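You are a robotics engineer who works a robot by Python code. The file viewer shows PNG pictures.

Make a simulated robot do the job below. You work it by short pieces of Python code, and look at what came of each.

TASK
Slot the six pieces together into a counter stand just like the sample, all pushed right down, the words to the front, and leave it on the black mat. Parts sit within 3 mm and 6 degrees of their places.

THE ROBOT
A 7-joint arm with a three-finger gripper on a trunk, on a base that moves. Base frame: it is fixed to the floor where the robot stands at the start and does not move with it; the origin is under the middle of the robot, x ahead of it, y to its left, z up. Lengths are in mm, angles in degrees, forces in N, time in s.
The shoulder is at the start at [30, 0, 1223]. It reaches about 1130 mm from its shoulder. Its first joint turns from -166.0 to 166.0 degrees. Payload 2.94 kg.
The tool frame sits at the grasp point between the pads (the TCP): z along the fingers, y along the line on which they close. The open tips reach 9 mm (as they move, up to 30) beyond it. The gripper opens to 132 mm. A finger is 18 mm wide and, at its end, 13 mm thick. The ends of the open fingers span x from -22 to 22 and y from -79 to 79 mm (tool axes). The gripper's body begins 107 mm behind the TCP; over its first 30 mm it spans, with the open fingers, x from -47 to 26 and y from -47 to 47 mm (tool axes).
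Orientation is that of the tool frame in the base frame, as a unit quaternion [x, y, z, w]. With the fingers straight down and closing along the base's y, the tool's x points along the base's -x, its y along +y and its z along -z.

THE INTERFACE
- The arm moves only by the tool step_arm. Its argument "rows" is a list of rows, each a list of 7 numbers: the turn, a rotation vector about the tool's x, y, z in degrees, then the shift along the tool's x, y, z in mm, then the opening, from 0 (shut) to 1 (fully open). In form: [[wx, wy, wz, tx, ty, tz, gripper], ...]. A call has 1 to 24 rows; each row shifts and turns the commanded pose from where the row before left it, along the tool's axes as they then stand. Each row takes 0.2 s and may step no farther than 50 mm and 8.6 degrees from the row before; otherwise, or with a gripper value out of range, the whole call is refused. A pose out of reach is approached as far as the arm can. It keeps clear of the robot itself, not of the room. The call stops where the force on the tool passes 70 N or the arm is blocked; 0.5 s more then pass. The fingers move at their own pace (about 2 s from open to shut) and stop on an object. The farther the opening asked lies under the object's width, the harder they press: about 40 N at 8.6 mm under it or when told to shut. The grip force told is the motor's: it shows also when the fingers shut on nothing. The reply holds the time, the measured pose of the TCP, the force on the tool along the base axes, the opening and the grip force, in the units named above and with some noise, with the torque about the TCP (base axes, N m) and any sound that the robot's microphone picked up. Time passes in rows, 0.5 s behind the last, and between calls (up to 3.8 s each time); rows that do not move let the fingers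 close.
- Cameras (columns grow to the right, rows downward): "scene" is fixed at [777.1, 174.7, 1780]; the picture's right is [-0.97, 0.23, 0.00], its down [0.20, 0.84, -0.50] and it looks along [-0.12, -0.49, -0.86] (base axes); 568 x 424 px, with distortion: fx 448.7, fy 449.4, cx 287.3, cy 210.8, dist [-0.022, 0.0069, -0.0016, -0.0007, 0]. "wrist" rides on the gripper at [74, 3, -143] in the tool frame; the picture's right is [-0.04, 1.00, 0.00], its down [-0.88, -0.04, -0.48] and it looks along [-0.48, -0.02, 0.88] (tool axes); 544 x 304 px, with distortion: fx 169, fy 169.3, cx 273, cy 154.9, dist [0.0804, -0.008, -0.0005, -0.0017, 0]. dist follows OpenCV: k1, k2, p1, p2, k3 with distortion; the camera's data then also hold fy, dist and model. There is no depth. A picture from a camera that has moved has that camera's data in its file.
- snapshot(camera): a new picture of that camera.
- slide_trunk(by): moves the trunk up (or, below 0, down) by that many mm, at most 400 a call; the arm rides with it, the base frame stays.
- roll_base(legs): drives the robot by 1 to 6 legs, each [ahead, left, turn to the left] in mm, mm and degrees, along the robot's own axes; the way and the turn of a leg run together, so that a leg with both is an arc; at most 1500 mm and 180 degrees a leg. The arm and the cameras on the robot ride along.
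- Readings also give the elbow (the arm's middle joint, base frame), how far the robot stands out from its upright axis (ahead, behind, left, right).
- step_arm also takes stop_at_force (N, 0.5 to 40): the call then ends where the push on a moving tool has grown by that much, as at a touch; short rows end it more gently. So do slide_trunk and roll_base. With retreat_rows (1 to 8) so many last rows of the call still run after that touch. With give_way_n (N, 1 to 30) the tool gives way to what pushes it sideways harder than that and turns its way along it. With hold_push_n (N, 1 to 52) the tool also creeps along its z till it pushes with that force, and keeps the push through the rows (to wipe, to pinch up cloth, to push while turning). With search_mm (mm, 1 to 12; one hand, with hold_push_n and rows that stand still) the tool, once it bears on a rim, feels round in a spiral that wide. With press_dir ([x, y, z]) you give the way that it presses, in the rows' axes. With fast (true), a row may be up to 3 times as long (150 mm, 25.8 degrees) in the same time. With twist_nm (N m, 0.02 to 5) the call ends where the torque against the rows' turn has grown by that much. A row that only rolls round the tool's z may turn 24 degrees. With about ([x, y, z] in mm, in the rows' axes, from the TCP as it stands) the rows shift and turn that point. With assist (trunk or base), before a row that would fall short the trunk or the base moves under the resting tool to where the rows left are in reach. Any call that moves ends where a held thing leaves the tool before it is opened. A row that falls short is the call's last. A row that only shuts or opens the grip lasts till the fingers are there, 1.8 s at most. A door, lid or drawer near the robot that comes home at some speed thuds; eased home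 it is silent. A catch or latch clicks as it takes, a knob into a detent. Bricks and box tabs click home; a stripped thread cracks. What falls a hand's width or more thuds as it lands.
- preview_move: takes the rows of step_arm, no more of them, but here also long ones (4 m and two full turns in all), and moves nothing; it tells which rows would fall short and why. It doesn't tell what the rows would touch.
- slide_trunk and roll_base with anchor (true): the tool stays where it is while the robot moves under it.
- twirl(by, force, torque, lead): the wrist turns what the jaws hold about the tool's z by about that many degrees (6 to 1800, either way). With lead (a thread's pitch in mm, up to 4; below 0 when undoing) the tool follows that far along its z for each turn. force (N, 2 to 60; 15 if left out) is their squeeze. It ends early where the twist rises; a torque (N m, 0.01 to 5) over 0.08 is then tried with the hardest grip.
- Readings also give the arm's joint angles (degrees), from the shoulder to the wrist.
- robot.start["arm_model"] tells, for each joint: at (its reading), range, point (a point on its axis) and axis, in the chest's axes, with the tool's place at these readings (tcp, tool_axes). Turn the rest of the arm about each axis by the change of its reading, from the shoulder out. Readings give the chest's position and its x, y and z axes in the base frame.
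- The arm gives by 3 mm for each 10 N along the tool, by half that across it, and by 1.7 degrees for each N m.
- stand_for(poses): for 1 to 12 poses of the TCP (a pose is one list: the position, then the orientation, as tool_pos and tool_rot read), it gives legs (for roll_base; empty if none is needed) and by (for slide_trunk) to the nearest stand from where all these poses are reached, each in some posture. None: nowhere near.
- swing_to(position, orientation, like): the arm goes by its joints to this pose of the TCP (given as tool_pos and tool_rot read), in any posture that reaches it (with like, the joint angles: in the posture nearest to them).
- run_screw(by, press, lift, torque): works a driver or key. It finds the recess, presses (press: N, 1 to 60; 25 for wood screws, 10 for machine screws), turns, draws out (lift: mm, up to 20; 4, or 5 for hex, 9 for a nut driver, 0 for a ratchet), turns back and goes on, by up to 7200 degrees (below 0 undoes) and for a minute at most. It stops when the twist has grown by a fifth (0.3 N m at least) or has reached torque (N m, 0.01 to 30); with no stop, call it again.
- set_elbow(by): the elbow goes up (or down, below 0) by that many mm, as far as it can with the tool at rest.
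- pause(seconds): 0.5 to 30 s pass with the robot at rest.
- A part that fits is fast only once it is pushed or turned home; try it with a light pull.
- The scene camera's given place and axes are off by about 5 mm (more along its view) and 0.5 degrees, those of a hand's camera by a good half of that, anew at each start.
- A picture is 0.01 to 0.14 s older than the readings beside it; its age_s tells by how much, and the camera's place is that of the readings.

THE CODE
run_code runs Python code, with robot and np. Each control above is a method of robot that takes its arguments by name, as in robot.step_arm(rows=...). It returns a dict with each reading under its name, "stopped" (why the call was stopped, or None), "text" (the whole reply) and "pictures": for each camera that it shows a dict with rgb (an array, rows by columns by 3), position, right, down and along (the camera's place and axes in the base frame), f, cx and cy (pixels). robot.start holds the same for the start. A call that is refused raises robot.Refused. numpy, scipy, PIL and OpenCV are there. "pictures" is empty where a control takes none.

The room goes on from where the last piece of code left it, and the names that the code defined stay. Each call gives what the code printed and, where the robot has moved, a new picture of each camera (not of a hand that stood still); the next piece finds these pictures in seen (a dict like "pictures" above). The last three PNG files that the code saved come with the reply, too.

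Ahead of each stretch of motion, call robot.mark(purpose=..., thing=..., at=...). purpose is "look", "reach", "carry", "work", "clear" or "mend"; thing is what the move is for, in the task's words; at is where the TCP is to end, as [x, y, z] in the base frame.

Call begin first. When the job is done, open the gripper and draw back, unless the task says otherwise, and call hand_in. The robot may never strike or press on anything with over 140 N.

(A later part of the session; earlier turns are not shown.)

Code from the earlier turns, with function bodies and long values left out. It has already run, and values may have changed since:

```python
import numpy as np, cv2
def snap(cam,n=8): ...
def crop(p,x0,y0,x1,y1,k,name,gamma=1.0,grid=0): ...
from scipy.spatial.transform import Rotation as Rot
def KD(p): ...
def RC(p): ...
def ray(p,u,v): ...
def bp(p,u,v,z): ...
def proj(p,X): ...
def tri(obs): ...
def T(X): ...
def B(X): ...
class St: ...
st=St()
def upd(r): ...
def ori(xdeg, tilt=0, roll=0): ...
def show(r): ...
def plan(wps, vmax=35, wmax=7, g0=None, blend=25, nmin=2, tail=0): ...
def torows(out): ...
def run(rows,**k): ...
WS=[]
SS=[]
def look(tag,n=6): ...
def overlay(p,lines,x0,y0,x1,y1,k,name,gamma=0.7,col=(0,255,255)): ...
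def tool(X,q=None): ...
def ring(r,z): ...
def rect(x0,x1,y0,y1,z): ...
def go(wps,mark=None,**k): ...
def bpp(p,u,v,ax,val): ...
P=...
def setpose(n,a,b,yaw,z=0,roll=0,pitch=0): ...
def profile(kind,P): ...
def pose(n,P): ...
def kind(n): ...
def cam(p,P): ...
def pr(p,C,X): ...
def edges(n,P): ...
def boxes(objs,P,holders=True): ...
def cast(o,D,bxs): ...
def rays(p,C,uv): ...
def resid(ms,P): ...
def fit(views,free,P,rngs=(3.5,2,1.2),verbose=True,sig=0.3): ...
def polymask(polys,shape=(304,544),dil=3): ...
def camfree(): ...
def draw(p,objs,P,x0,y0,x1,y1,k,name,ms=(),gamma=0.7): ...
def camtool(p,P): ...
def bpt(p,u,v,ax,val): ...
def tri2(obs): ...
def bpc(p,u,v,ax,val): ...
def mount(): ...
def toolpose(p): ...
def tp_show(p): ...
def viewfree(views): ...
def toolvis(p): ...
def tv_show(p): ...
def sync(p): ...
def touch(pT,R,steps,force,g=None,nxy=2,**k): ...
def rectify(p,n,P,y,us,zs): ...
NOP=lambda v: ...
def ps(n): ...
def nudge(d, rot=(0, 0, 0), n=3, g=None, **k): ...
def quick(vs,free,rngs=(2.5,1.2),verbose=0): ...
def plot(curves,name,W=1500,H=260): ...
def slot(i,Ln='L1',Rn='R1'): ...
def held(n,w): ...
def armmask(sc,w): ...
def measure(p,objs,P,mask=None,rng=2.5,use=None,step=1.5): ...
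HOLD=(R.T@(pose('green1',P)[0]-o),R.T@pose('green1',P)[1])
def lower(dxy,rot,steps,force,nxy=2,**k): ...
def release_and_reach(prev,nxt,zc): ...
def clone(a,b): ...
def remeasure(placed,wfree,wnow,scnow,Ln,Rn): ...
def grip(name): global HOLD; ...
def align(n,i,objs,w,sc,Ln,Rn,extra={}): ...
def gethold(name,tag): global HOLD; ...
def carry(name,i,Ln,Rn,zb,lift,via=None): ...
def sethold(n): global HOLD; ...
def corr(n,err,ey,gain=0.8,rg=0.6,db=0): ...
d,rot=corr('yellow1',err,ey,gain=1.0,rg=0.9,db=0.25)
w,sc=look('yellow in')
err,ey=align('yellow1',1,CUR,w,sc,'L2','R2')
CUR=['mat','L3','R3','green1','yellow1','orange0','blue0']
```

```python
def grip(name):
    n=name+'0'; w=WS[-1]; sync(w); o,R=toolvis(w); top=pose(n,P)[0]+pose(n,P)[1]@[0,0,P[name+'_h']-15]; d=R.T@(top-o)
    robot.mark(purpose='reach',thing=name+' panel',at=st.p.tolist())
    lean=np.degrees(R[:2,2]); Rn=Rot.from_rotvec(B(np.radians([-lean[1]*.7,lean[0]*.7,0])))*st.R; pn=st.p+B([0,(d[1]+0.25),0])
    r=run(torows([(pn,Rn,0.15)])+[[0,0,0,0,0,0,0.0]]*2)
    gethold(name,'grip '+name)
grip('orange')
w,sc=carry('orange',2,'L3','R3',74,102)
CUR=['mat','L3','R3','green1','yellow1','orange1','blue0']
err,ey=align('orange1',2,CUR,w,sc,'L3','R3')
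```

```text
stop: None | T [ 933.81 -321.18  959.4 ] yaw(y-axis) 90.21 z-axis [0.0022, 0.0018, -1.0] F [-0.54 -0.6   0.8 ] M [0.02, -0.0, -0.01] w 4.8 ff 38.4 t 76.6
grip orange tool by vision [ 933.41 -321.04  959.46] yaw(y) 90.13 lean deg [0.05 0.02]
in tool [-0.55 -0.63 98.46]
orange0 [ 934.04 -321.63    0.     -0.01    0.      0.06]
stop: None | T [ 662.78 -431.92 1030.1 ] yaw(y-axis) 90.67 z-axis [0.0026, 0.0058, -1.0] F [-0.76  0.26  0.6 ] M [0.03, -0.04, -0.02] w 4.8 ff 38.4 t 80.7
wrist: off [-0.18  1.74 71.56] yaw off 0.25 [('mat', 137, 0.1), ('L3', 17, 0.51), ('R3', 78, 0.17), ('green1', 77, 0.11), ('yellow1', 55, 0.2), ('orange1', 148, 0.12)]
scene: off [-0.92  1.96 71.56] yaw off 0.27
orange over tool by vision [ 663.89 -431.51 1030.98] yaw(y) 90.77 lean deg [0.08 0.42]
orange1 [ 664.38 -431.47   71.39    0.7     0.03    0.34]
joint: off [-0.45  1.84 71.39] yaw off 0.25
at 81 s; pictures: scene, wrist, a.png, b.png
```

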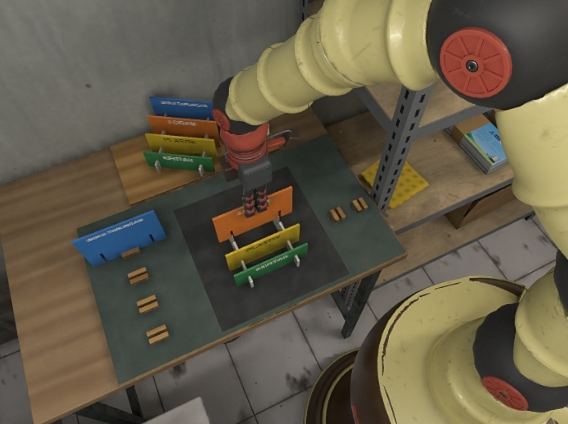

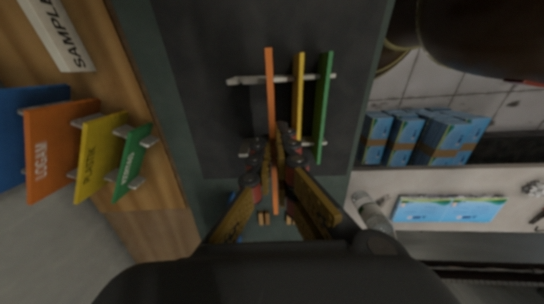

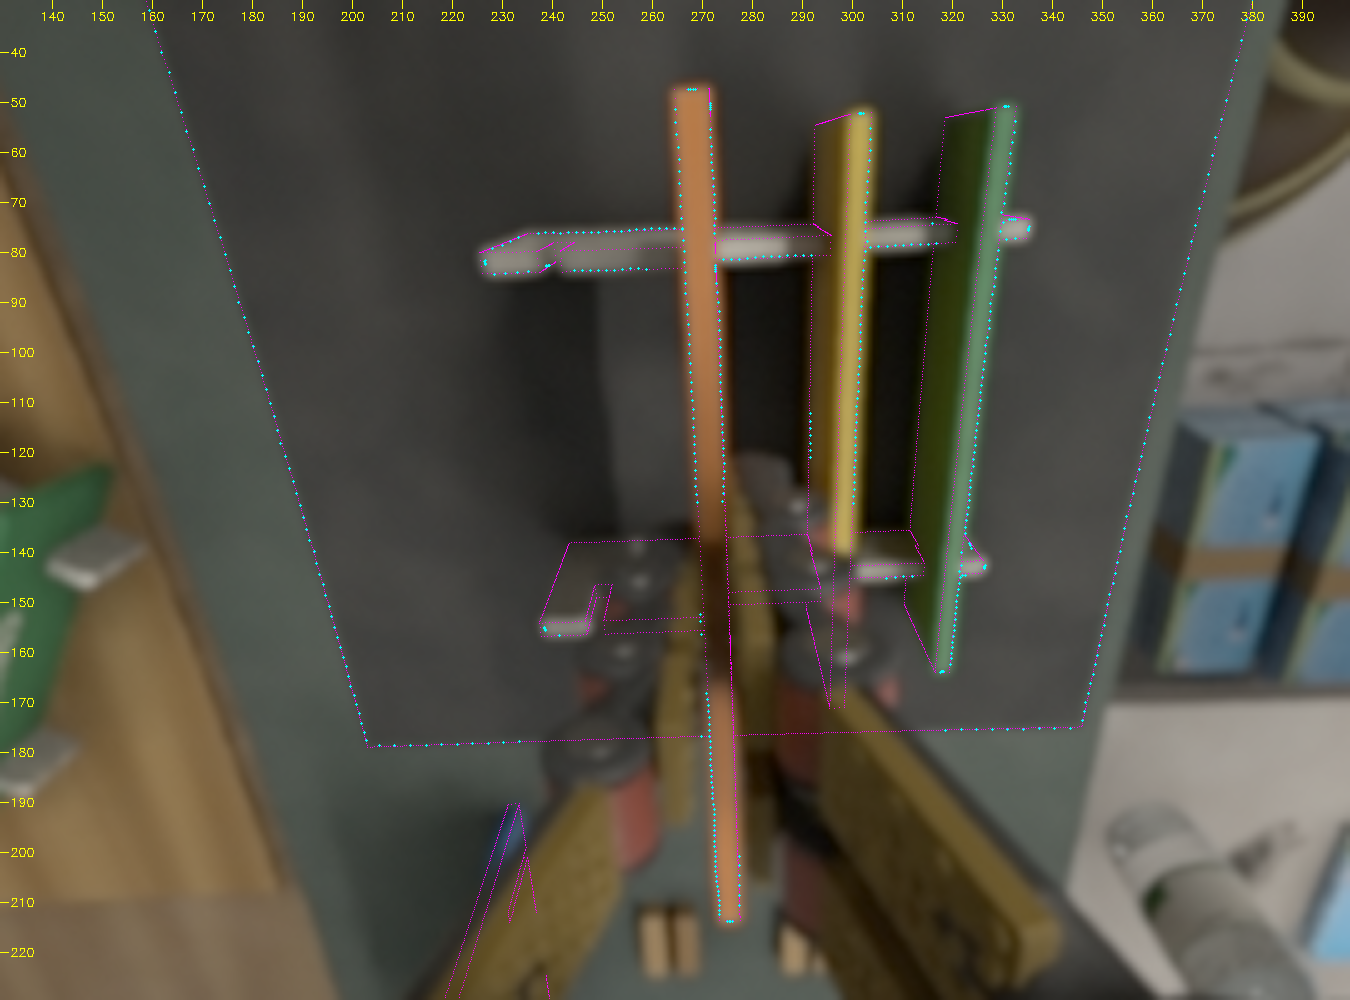

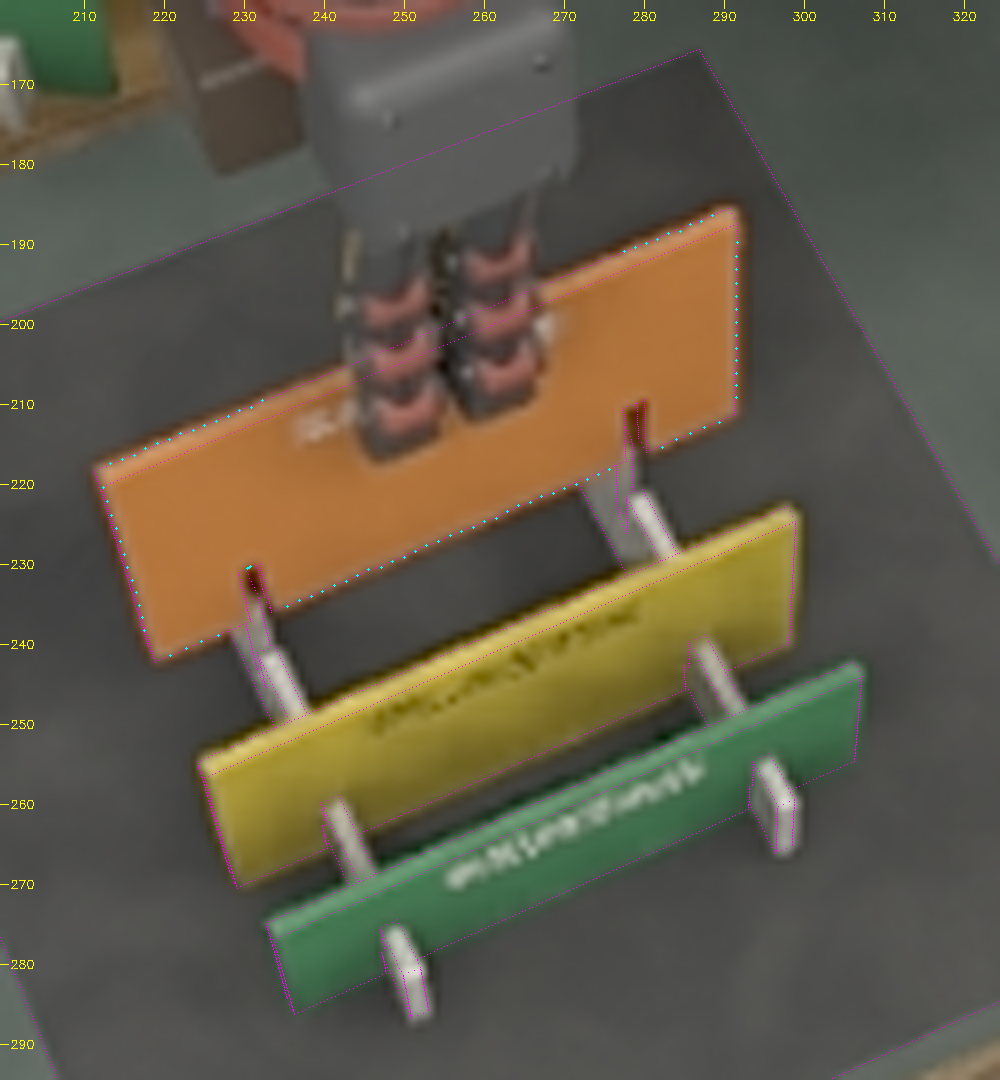

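```python
sethold('orange1'); sync(WS[-1]); d,rot=corr('orange1',err,ey,gain=0.8,rg=0.5,db=0.25); print(d,rot)
r=lower(d,rot,[3,4,4,4,4,3,3,3],3.0)
w,sc=look('orange mouth')
err,ey=align('orange1',2,CUR,w,sc,'L3','R3')
```

```text
[ 0.34 -0.93] [-0.17 -0.01 -0.13]
stop: None | T [ 664.13 -433.74 1003.8 ] yaw(y-axis) 90.10 z-axis [-0.0042, -0.0016, -1.0] F [-0.43 -0.11 -0.4 ] M [-0.0, -0.01, 0.02] w 4.8 ff 38.1 t 82.7
wrist: off [ 0.13 -0.45 44.57] yaw off -0.28 [('mat', 150, 0.13), ('L3', 16, 0.38), ('R3', 81, 0.22), ('green1', 83, 0.14), ('yellow1', 63, 0.21), ('orange1', 146, 0.12)]
scene: off [-0.6  -0.34 44.57] yaw off -0.35
orange mouth tool by vision [ 664.82 -433.23 1003.95] yaw(y) 90.22 lean deg [-0.25  0.12]
orange1 [ 664.69 -433.71   44.56    0.15    0.4     0.  ]
joint: off [-0.15 -0.4  44.56] yaw off -0.30
at 83 s; pictures: scene, wrist, a.png, b.png
```

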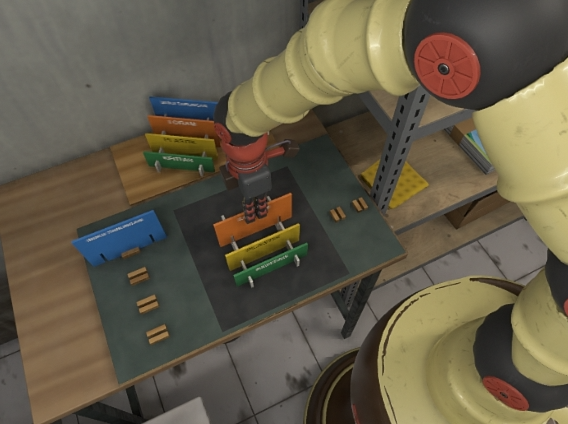

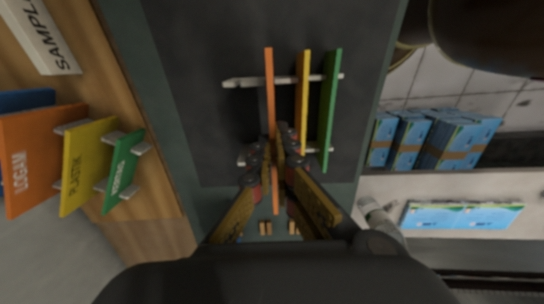

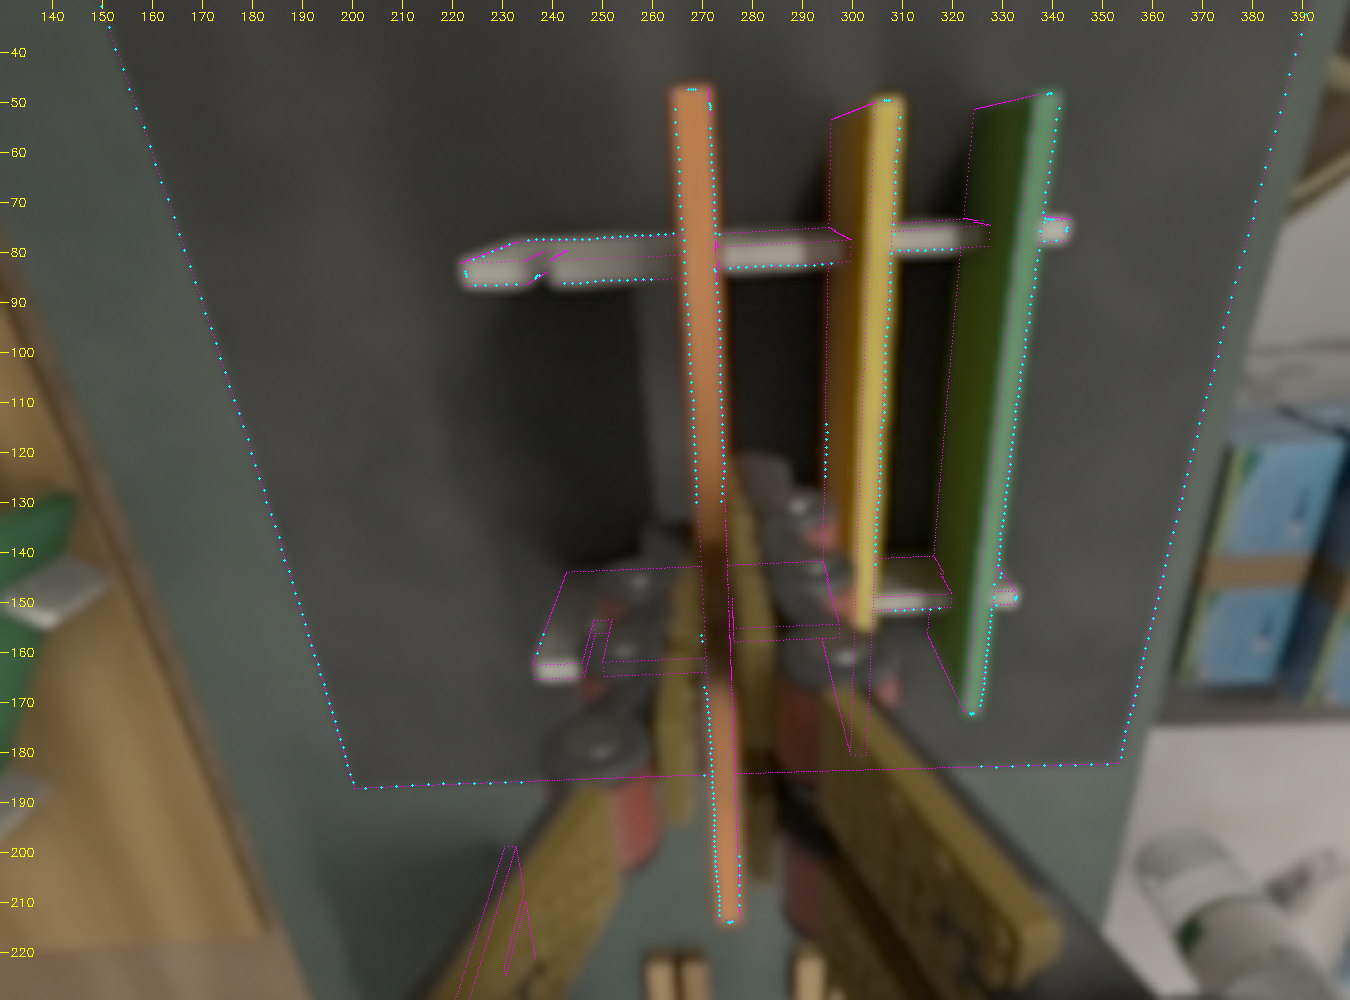

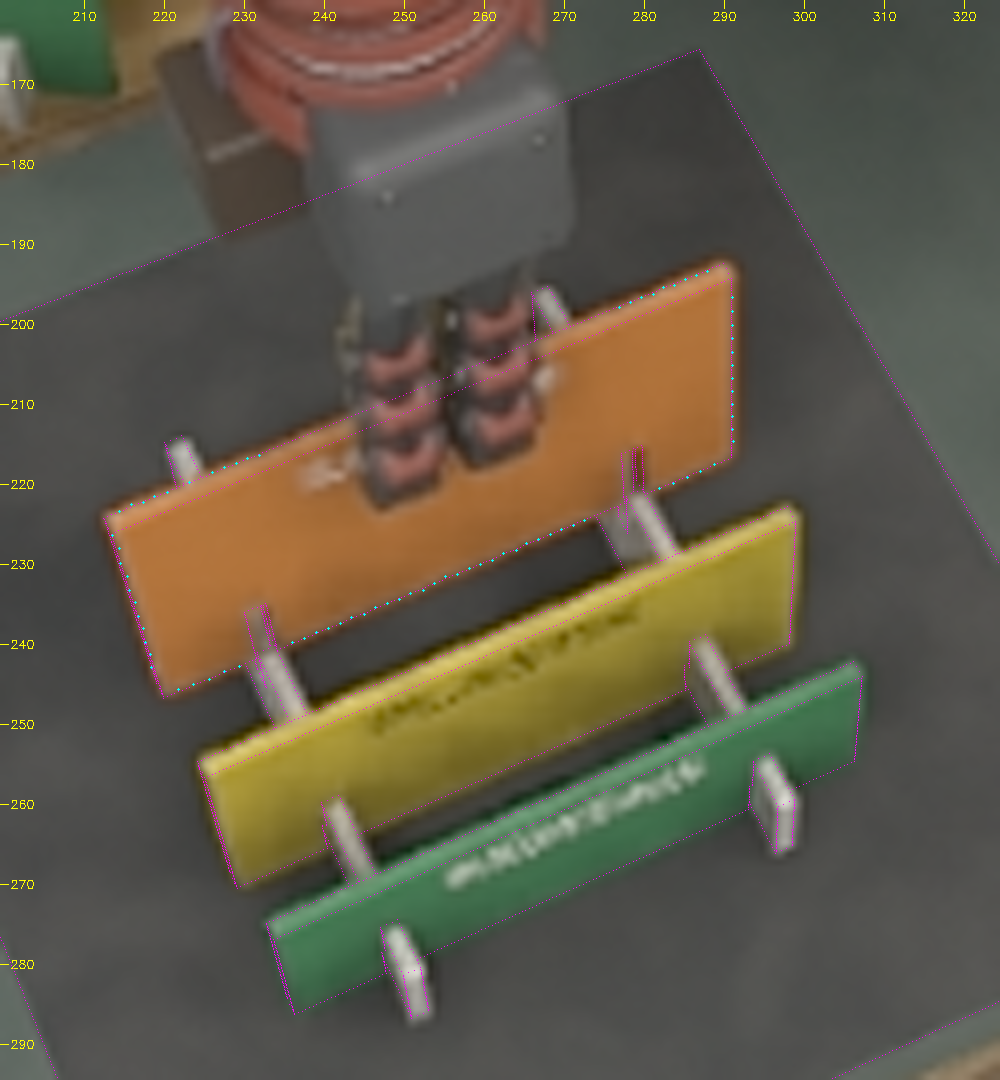

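```python
sync(WS[-1]); d,rot=corr('orange1',err,ey,gain=0.8,rg=0.6,db=0.45); print(d,rot)
robot.mark(purpose='work',thing='orange panel',at=(st.p-[0,0,44.5]).tolist())
r=lower(d,rot,[1,1.5,1.5,1.5,2]+[2.2]*8+[2.6]*10,6.0,nxy=1)
w,sc=look('orange in')
err,ey=align('orange1',2,CUR,w,sc,'L3','R3')
```

```text
[-0.29  0.78] [-0.   -0.24  0.18]
stop: stopped in row 23: the force on the tool changed by as much as was asked; the commanded pose now lies on the row's line, as far along as the tool got | T [ 663.81 -430.91  958.5 ] yaw(y-axis) 90.67 z-axis [0.0036, -0.0044, -1.0] F [-0.09  1.04 -1.2 ] M [0.0, 0.01, -0.04] w 4.8 ff 38.3 t 87.8
wrist: off [ 0.47  0.47 -0.26] yaw off 0.12 [('mat', 167, 0.18), ('L3', 30, 0.32), ('R3', 102, 0.25), ('green1', 97, 0.18), ('yellow1', 61, 0.12), ('orange1', 145, 0.13)]
scene: off [ 0.54  1.38 -0.26] yaw off 0.17
orange in tool by vision [ 664.47 -432.55  959.13] yaw(y) 90.63 lean deg [0.17 0.23]
orange1 [ 665.39 -432.81   -0.75    0.59   -0.15    0.11]
joint: off [ 0.55  0.51 -0.75] yaw off 0.14
at 88 s; pictures: scene, wrist, a.png, b.png
```

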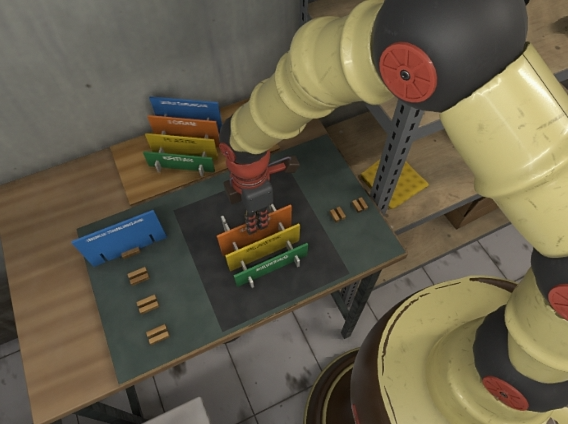

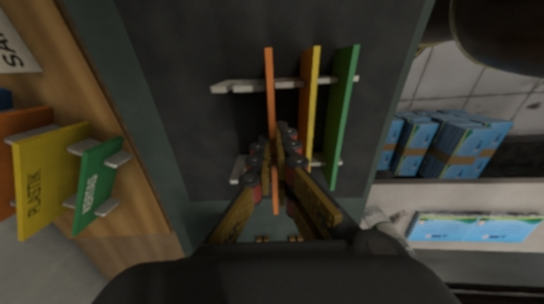

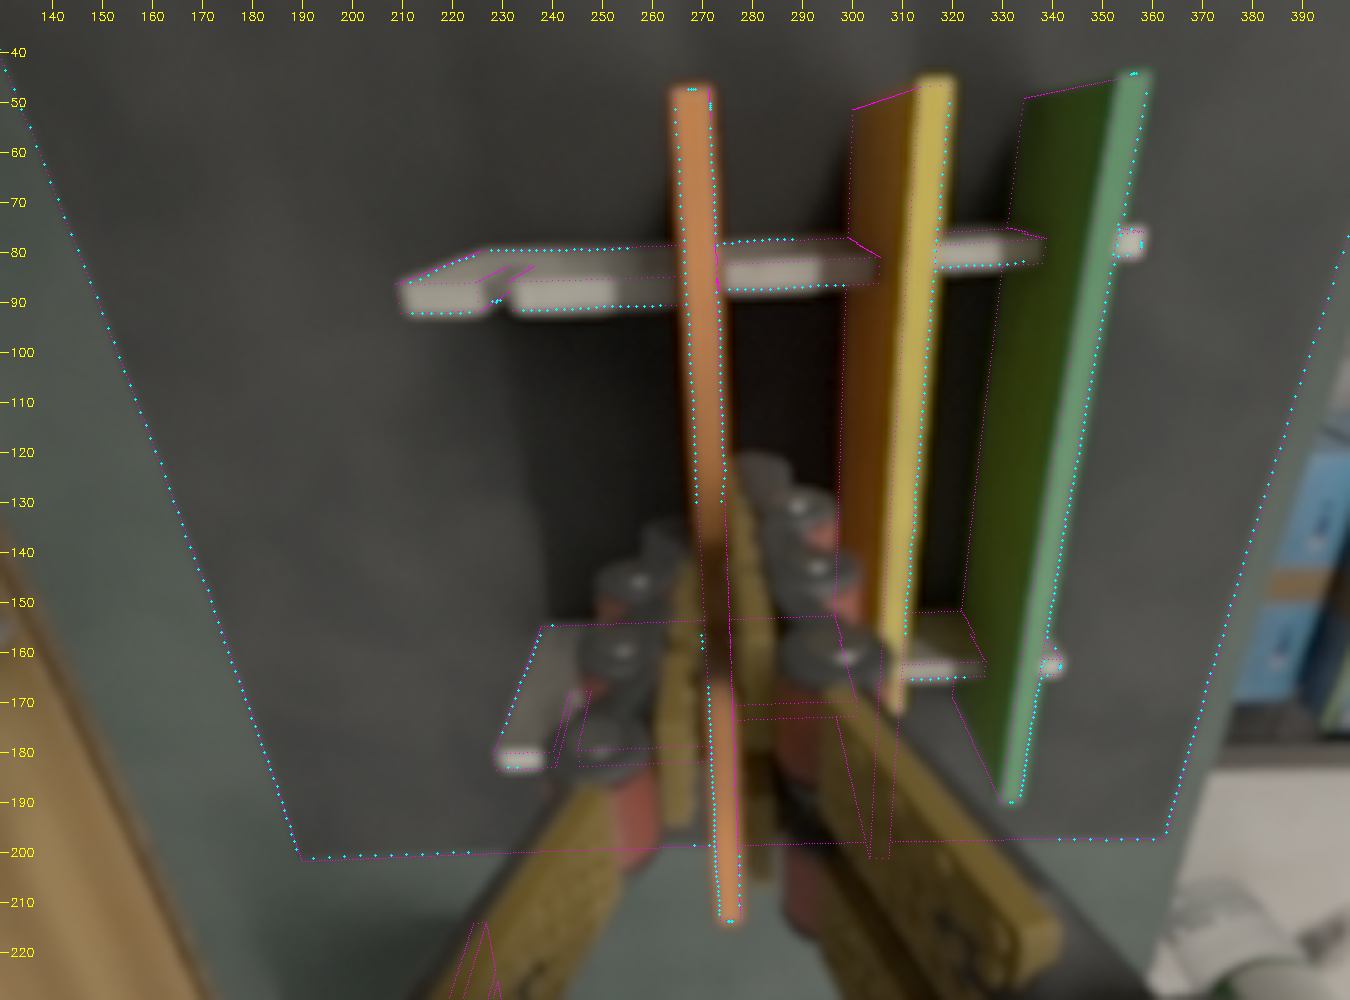

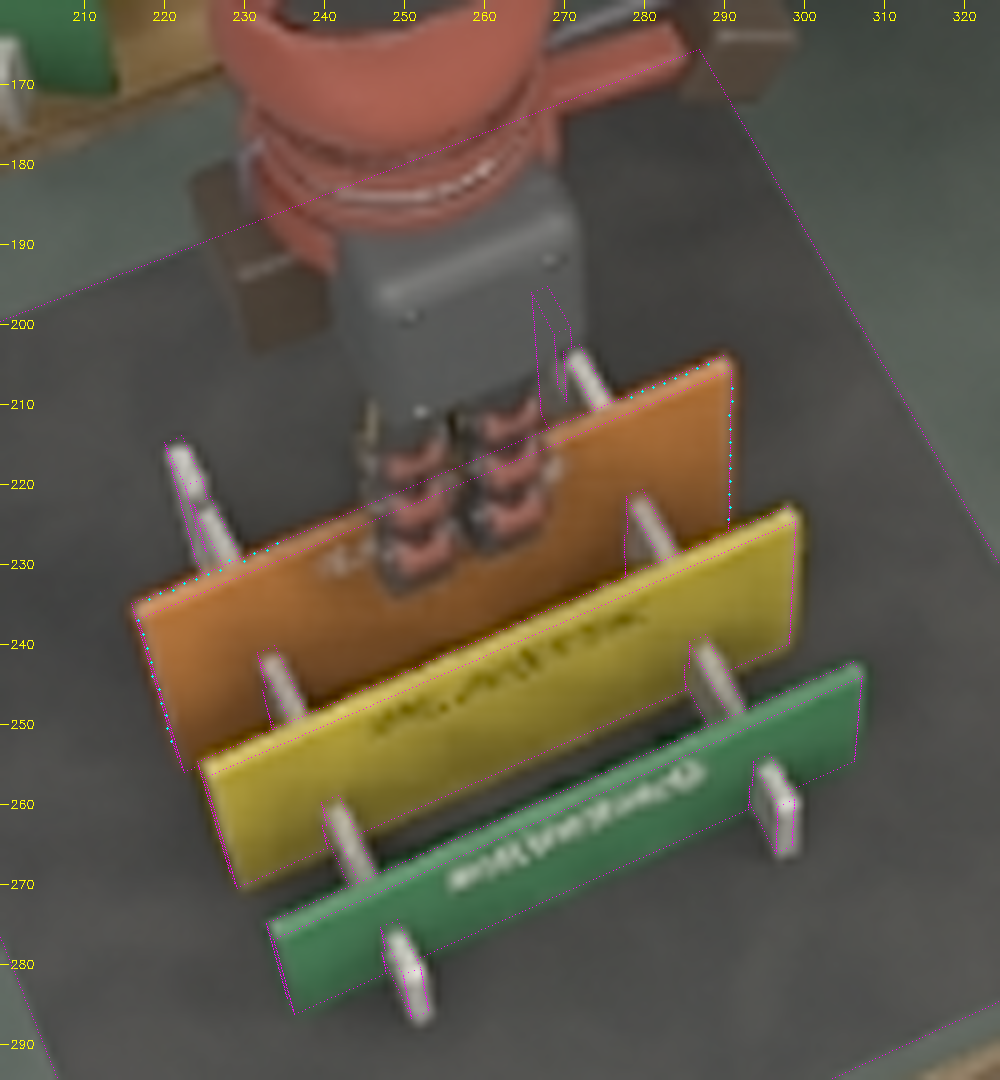

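```python
sync(WS[-1])
r=lower([0,0],[0,0,0],[1.6]*4,12.0,nxy=1)
release_and_reach('orange','blue',1030)
clone('L3','L4'); clone('R3','R4'); CUR=['mat','L4','R4','green1','yellow1','orange1','blue0']
remeasure(['green1','yellow1','orange1'],WS[-2],WS[-1],SS[-1],'L4','R4')
```

```text
stop: stopped in row 4: the force on the tool changed by as much as was asked; the commanded pose now lies on the row's line, as far along as the tool got | T [ 664.92 -433.4   959.1 ] yaw(y-axis) 90.56 z-axis [0.0024, 0.0038, -1.0] F [0.94 0.11 2.3 ] M [0.06, -0.0, 0.04] w 4.8 ff 38.0 t 89.2
stop: None | T [ 662.57 -431.47  958.6 ] yaw(y-axis) 90.67 z-axis [0.0042, 0.0016, -1.0] F [ 0.26  0.25 -0.3 ] M [-0.03, 0.02, 0.03] w 19.9 ff 0.1 t 90.1
stop: None | T [ 933.8  -531.65  984.2 ] yaw(y-axis) 90.21 z-axis [0.0062, 0.0014, -1.0] F [ 0.47 -0.2   0.6 ] M [0.01, 0.01, 0.0] w 19.9 ff 0.1 t 93.9
at blue tool by vision [ 933.55 -531.96  984.46] yaw(y) 89.95 lean deg [0.3  0.18]
in tool [  0.06   0.08 123.46] [('blue0', 77, 0.1)]
L4 [ 719.49 -412.49    0.    -89.53    0.     -0.2 ]
R4 [ 609.64 -413.54    0.    -89.39    0.     -0.  ]
green1 [ 663.94 -352.59    0.2     0.61    0.      0.32]
yellow1 [ 664.39 -392.41    0.22    0.74    0.      0.63]
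orange1 [ 664.69 -432.76   -0.14    0.58    0.     -0.03]
0 (array([ 664.01, -353.17,  861.  ]), np.float64(0.5517710035374278), np.float64(110.00879716917436))
1 (array([ 664.38, -393.04,  861.  ]), np.float64(0.5517852416463778), np.float64(109.9111102669198))
2 (array([ 664.75, -432.91,  861.  ]), np.float64(0.5517995050869328), np.float64(109.81342336467206))
3 (array([ 665.13, -472.78,  861.  ]), np.float64(0.5518137939267853), np.float64(109.71573646243112))
at 94 s; pictures: scene, wrist, a.png
```

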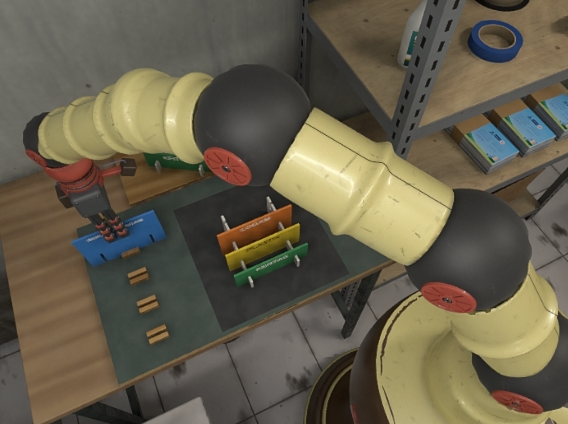

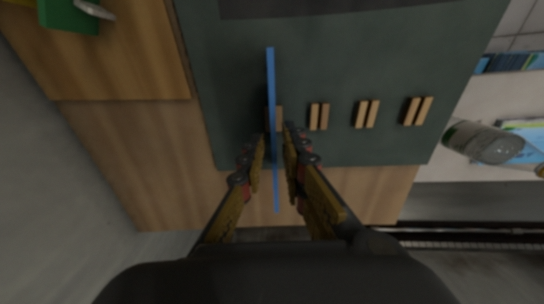

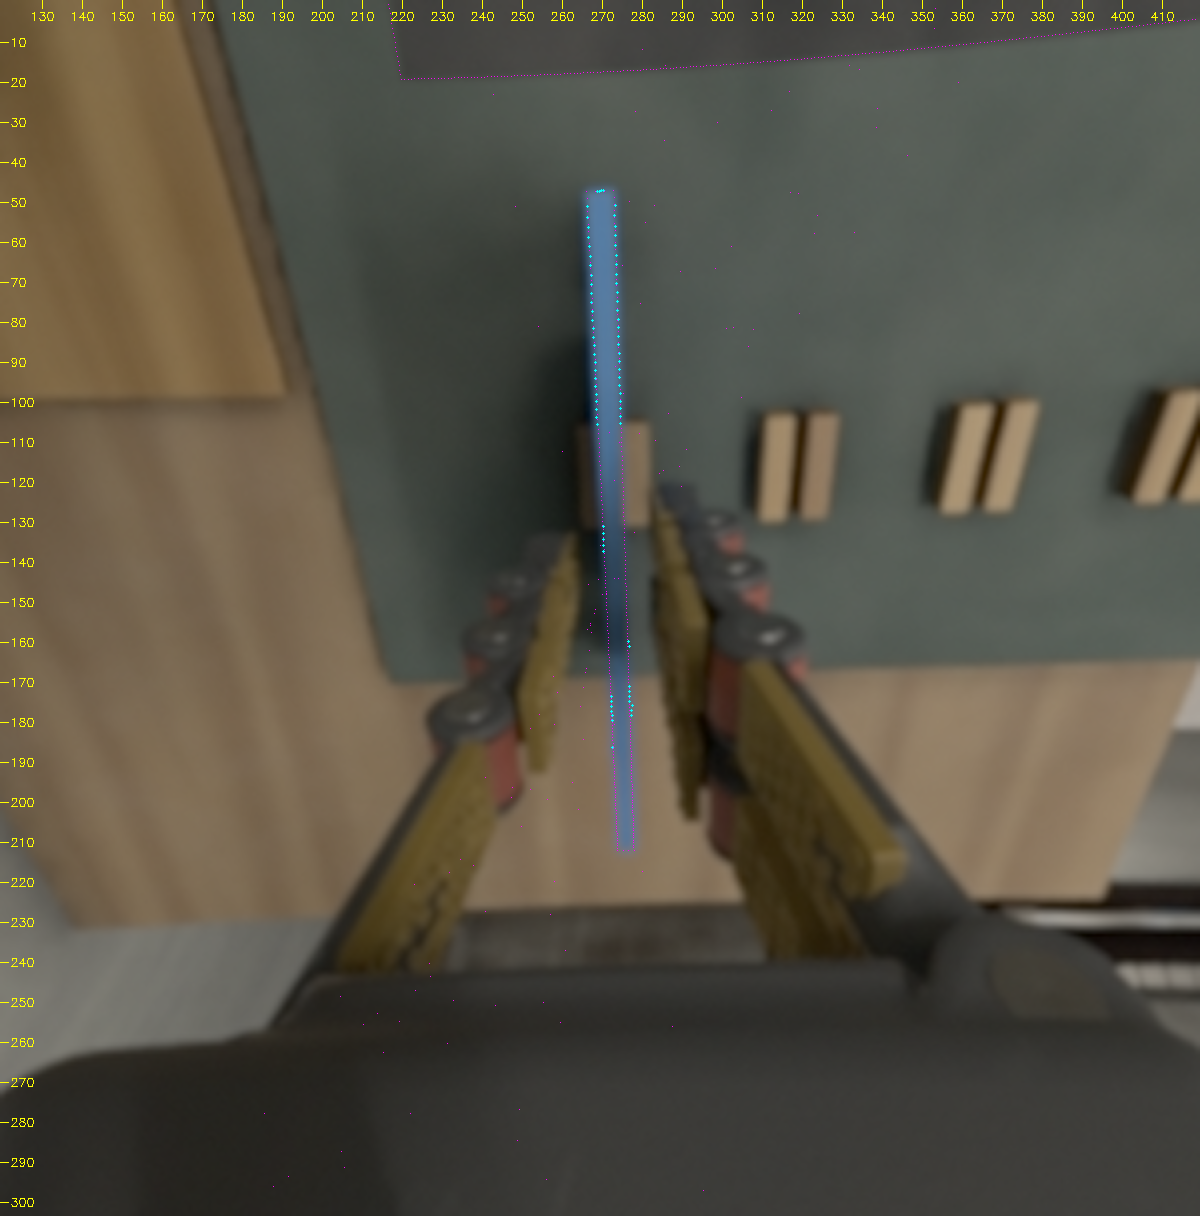

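```python
robot.mark(purpose='reach',thing='blue panel',at=st.p.tolist())
r=run([[0,0,0,0,0,0,0.0]]*2)
gethold('blue','grip blue')
w,sc=carry('blue',3,'L4','R4',75,100)
CUR=['mat','L4','R4','green1','yellow1','orange1','blue1']
err,ey=align('blue1',3,CUR,w,sc,'L4','R4')
```

```text
stop: None | T [ 934.11 -531.61  984.  ] yaw(y-axis) 90.10 z-axis [0.0014, -0.0062, -1.0] F [-0.12 -0.59  0.6 ] M [-0.0, -0.01, 0.0] w 4.8 ff 38.1 t 95.3
grip blue tool by vision [ 933.68 -531.25  985.23] yaw(y) 90.08 lean deg [ 0.07 -0.27]
in tool [  0.16   0.14 124.23]
blue0 [ 933.66 -531.69    0.      0.45    0.     -0.04]
stop: None | T [ 665.67 -474.24 1059.2 ] yaw(y-axis) 90.10 z-axis [0.0016, -0.0042, -1.0] F [-0.17  0.14 -1.5 ] M [-0.03, -0.03, 0.02] w 4.8 ff 39.0 t 99.2
wrist: off [ 0.48 -1.55 74.83] yaw off -0.53 [('mat', 117, 0.13), ('L4', 14, 0.06), ('R4', 46, 0.18), ('green1', 73, 0.13), ('yellow1', 80, 0.15), ('orange1', 51, 0.19), ('blue1', 137, 0.12)]
scene: off [ 0.21 -1.69 74.83] yaw off -0.42
blue over tool by vision [ 665.13 -473.88 1059.18] yaw(y) 90.08 lean deg [ 0.13 -0.03]
blue1 [ 665.44 -474.32   74.96    0.03   -0.16    0.12]
joint: off [ 0.31 -1.54 74.96] yaw off -0.52
at 99 s; pictures: scene, wrist, a.png, b.png
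```

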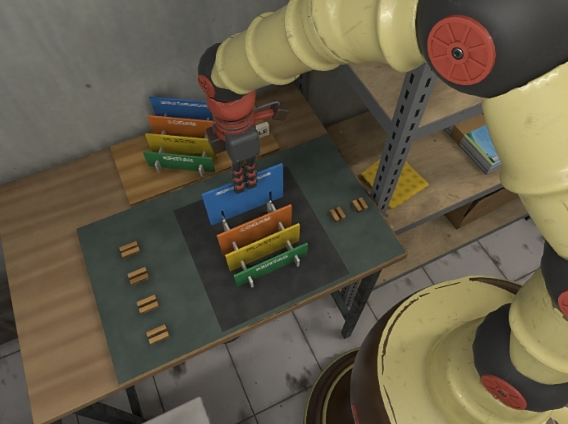

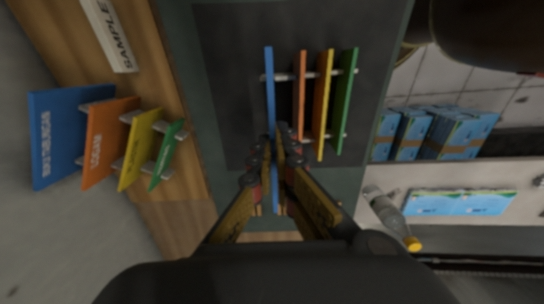

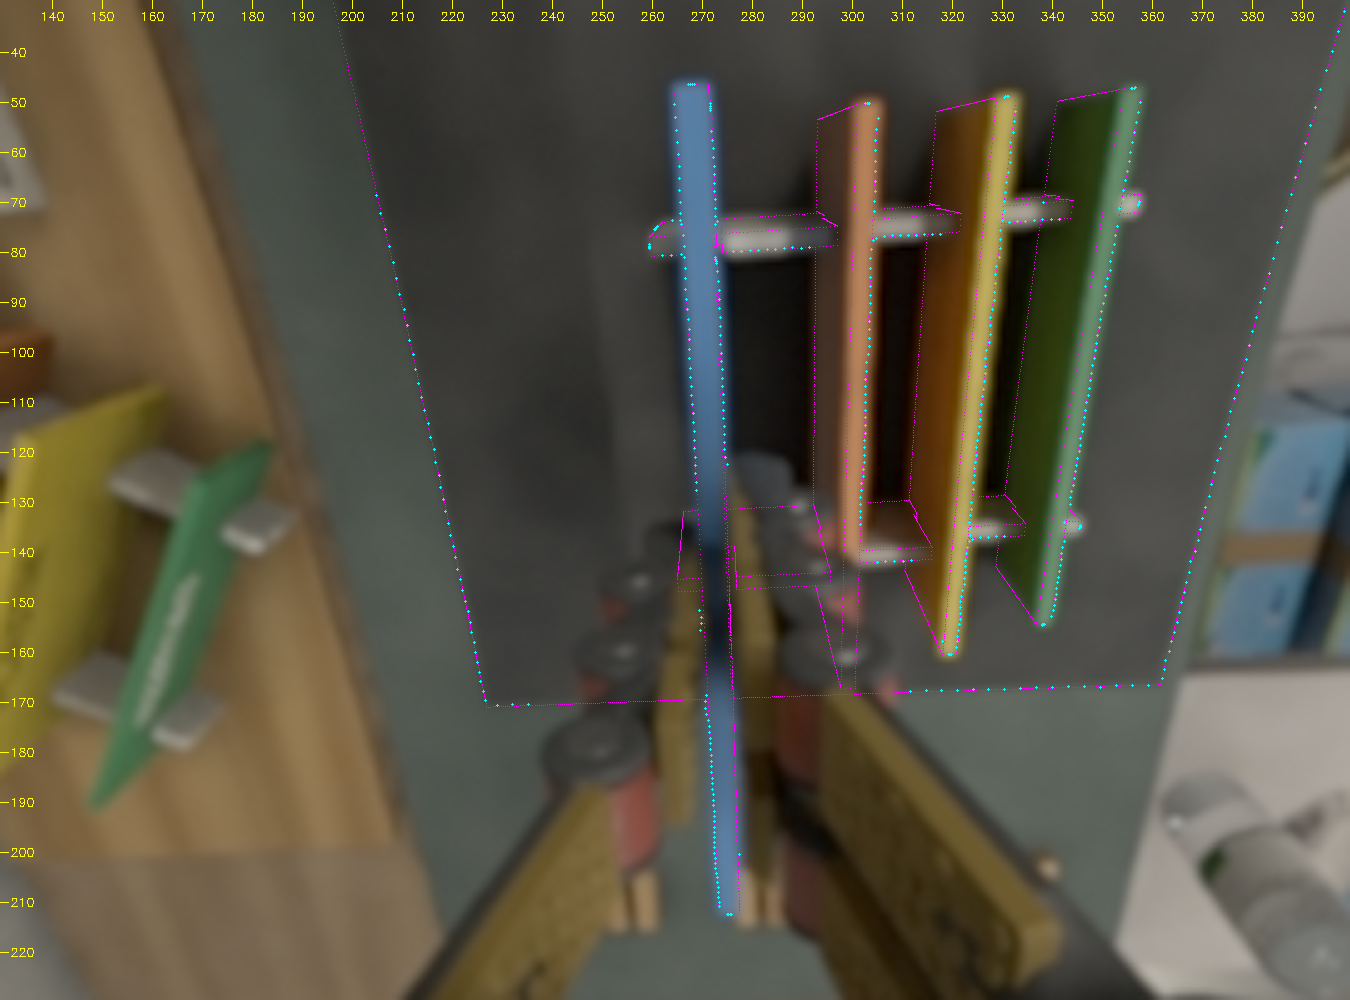

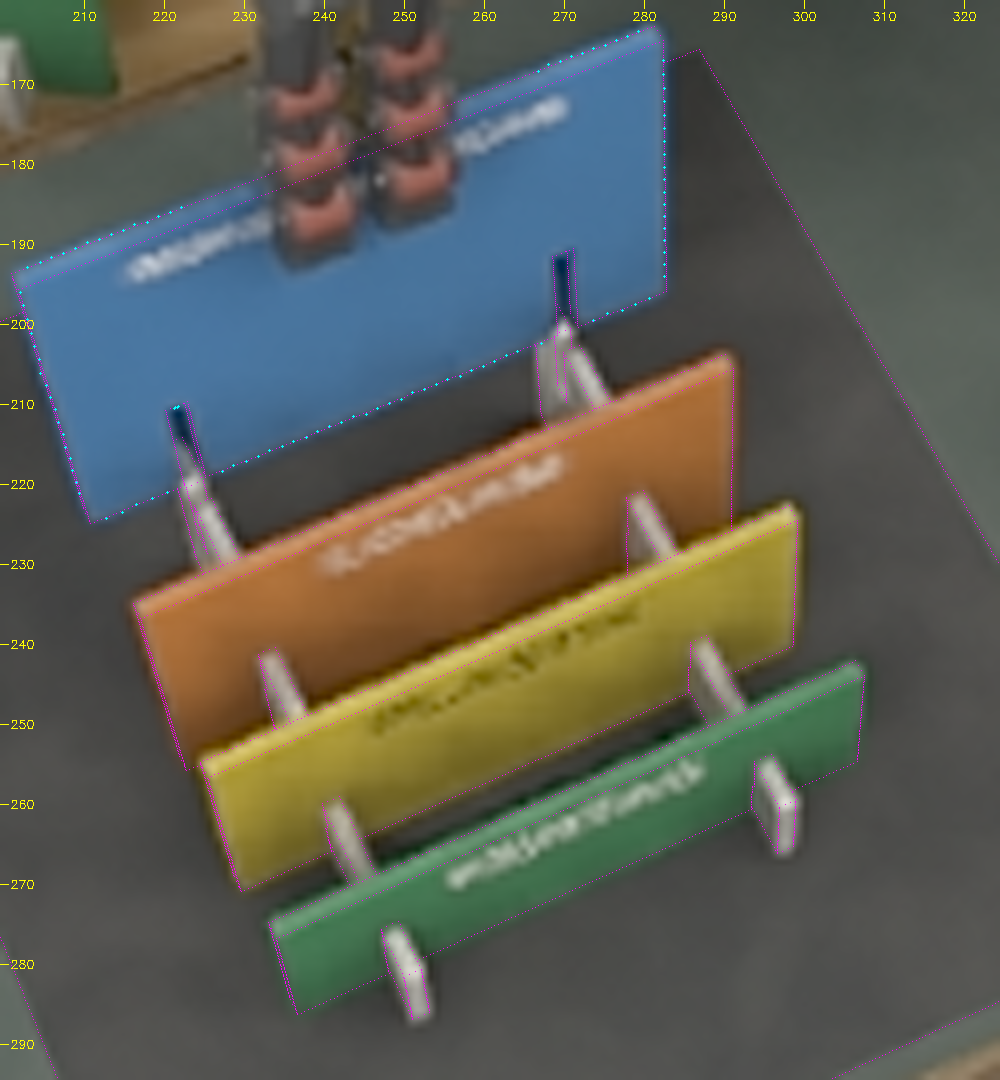

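```python
sethold('blue1'); sync(WS[-1]); d,rot=corr('blue1',err,ey,gain=0.8,rg=0.7,db=0); print(d,rot)
r=lower(d,rot,[1.5,2,2.5,2.5,2.5,4,4,4,4,4],3.0)
w,sc=look('blue mouth')
err,ey=align('blue1',3,CUR,w,sc,'L4','R4')
```

```text
[-0.01  1.41] [-0.08  0.11  0.37]
stop: None | T [ 664.34 -472.83 1027.9 ] yaw(y-axis) 90.67 z-axis [-0.0002, -0.002, -1.0] F [-0.81 -0.44 -0.5 ] M [0.01, -0.03, 0.01] w 4.8 ff 38.4 t 101.6
wrist: off [-0.98 -0.1  42.81] yaw off -0.02 [('mat', 141, 0.13), ('L4', 13, 0.32), ('R4', 44, 0.16), ('green1', 78, 0.12), ('yellow1', 85, 0.34), ('orange1', 54, 0.48), ('blue1', 138, 0.11)]
scene: off [-1.47  0.09 42.81] yaw off 0.03
blue mouth tool by vision [ 663.85 -472.52 1027.03] yaw(y) 90.57 lean deg [0.08 0.11]
blue1 [ 663.74 -472.85   42.5     0.51   -0.02    0.13]
joint: off [-1.39 -0.07 42.5 ] yaw off -0.04
at 102 s; pictures: scene, wrist, a.png, b.png
```

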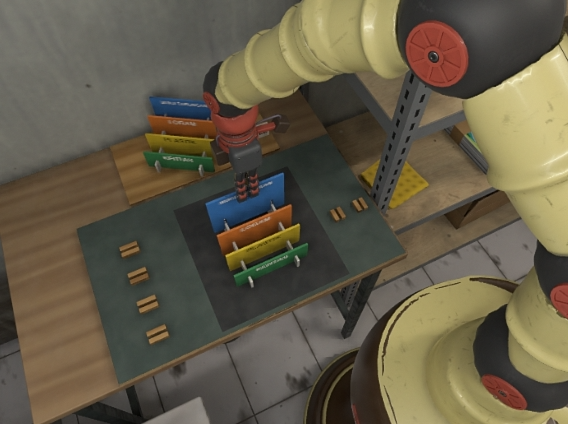

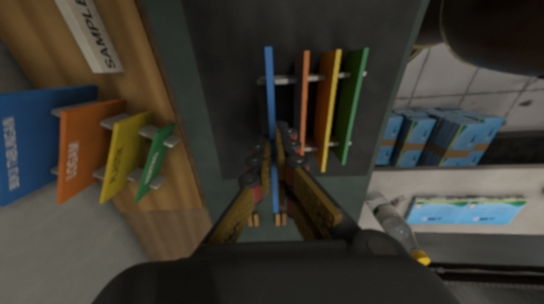

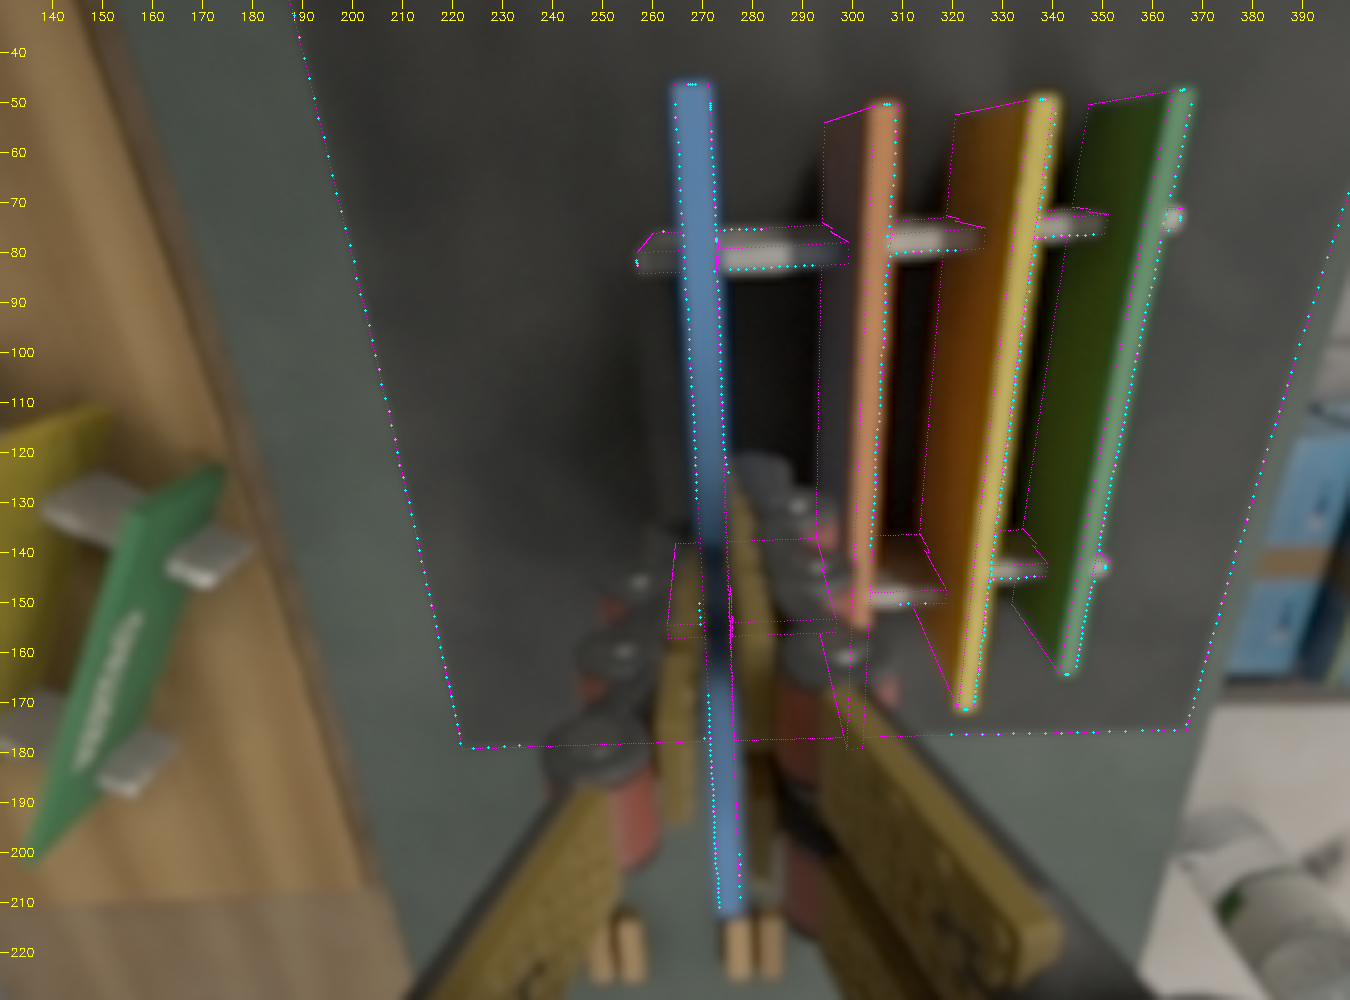

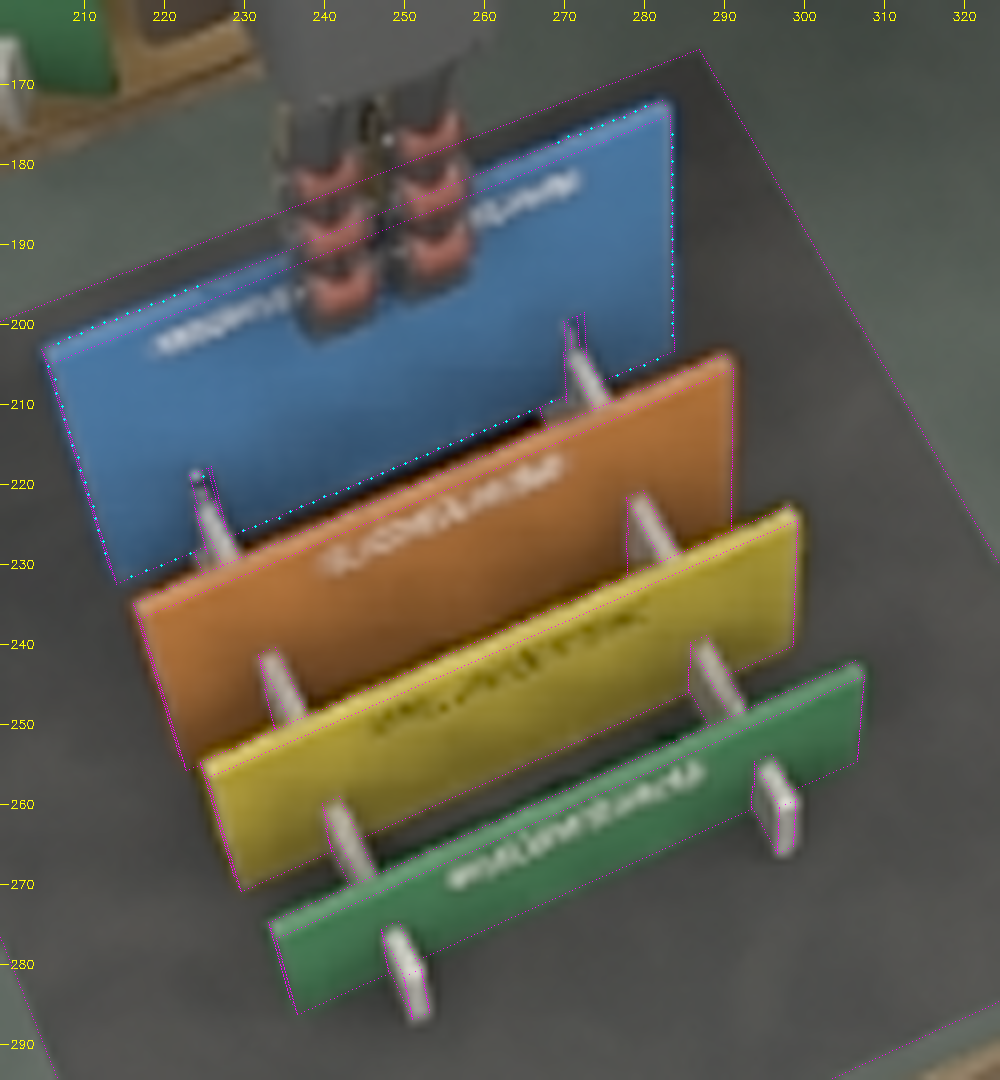

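```python
sync(WS[-1])
robot.mark(purpose='work',thing='blue panel',at=(st.p-[0,0,42.5]).tolist())
r=lower([1.0,0.05],[-0.05,0,0],[0.2,0.8,1.2,1.5,1.8]+[2.0]*6+[2.6]*12,6.0,nxy=1)
w,sc=look('blue in')
err,ey=align('blue1',3,CUR,w,sc,'L4','R4')
```

```text
stop: stopped in row 23: the force on the tool changed by as much as was asked; the commanded pose now lies on the row's line, as far along as the tool got | T [ 665.42 -472.55  983.8 ] yaw(y-axis) 90.67 z-axis [-0.0002, -0.002, -1.0] F [0.65 0.17 0.3 ] M [-0.02, 0.04, 0.02] w 4.8 ff 38.4 t 106.8
wrist: off [ 0.9  -0.34  0.1 ] yaw off -0.00 [('mat', 156, 0.12), ('L4', 14, 0.07), ('R4', 50, 0.24), ('green1', 91, 0.1), ('yellow1', 100, 0.23), ('orange1', 67, 0.25), ('blue1', 138, 0.11)]
scene: off [ 0.78 -1.05  0.1 ] yaw off 0.10
blue in tool by vision [ 665.77 -472.1   984.26] yaw(y) 90.60 lean deg [ 0.06 -0.13]
blue1 [ 665.99 -473.14    0.43    0.55   -0.1    -0.22]
joint: off [ 0.86 -0.37  0.43] yaw off -0.00
at 107 s; pictures: scene, wrist, a.png, b.png
```

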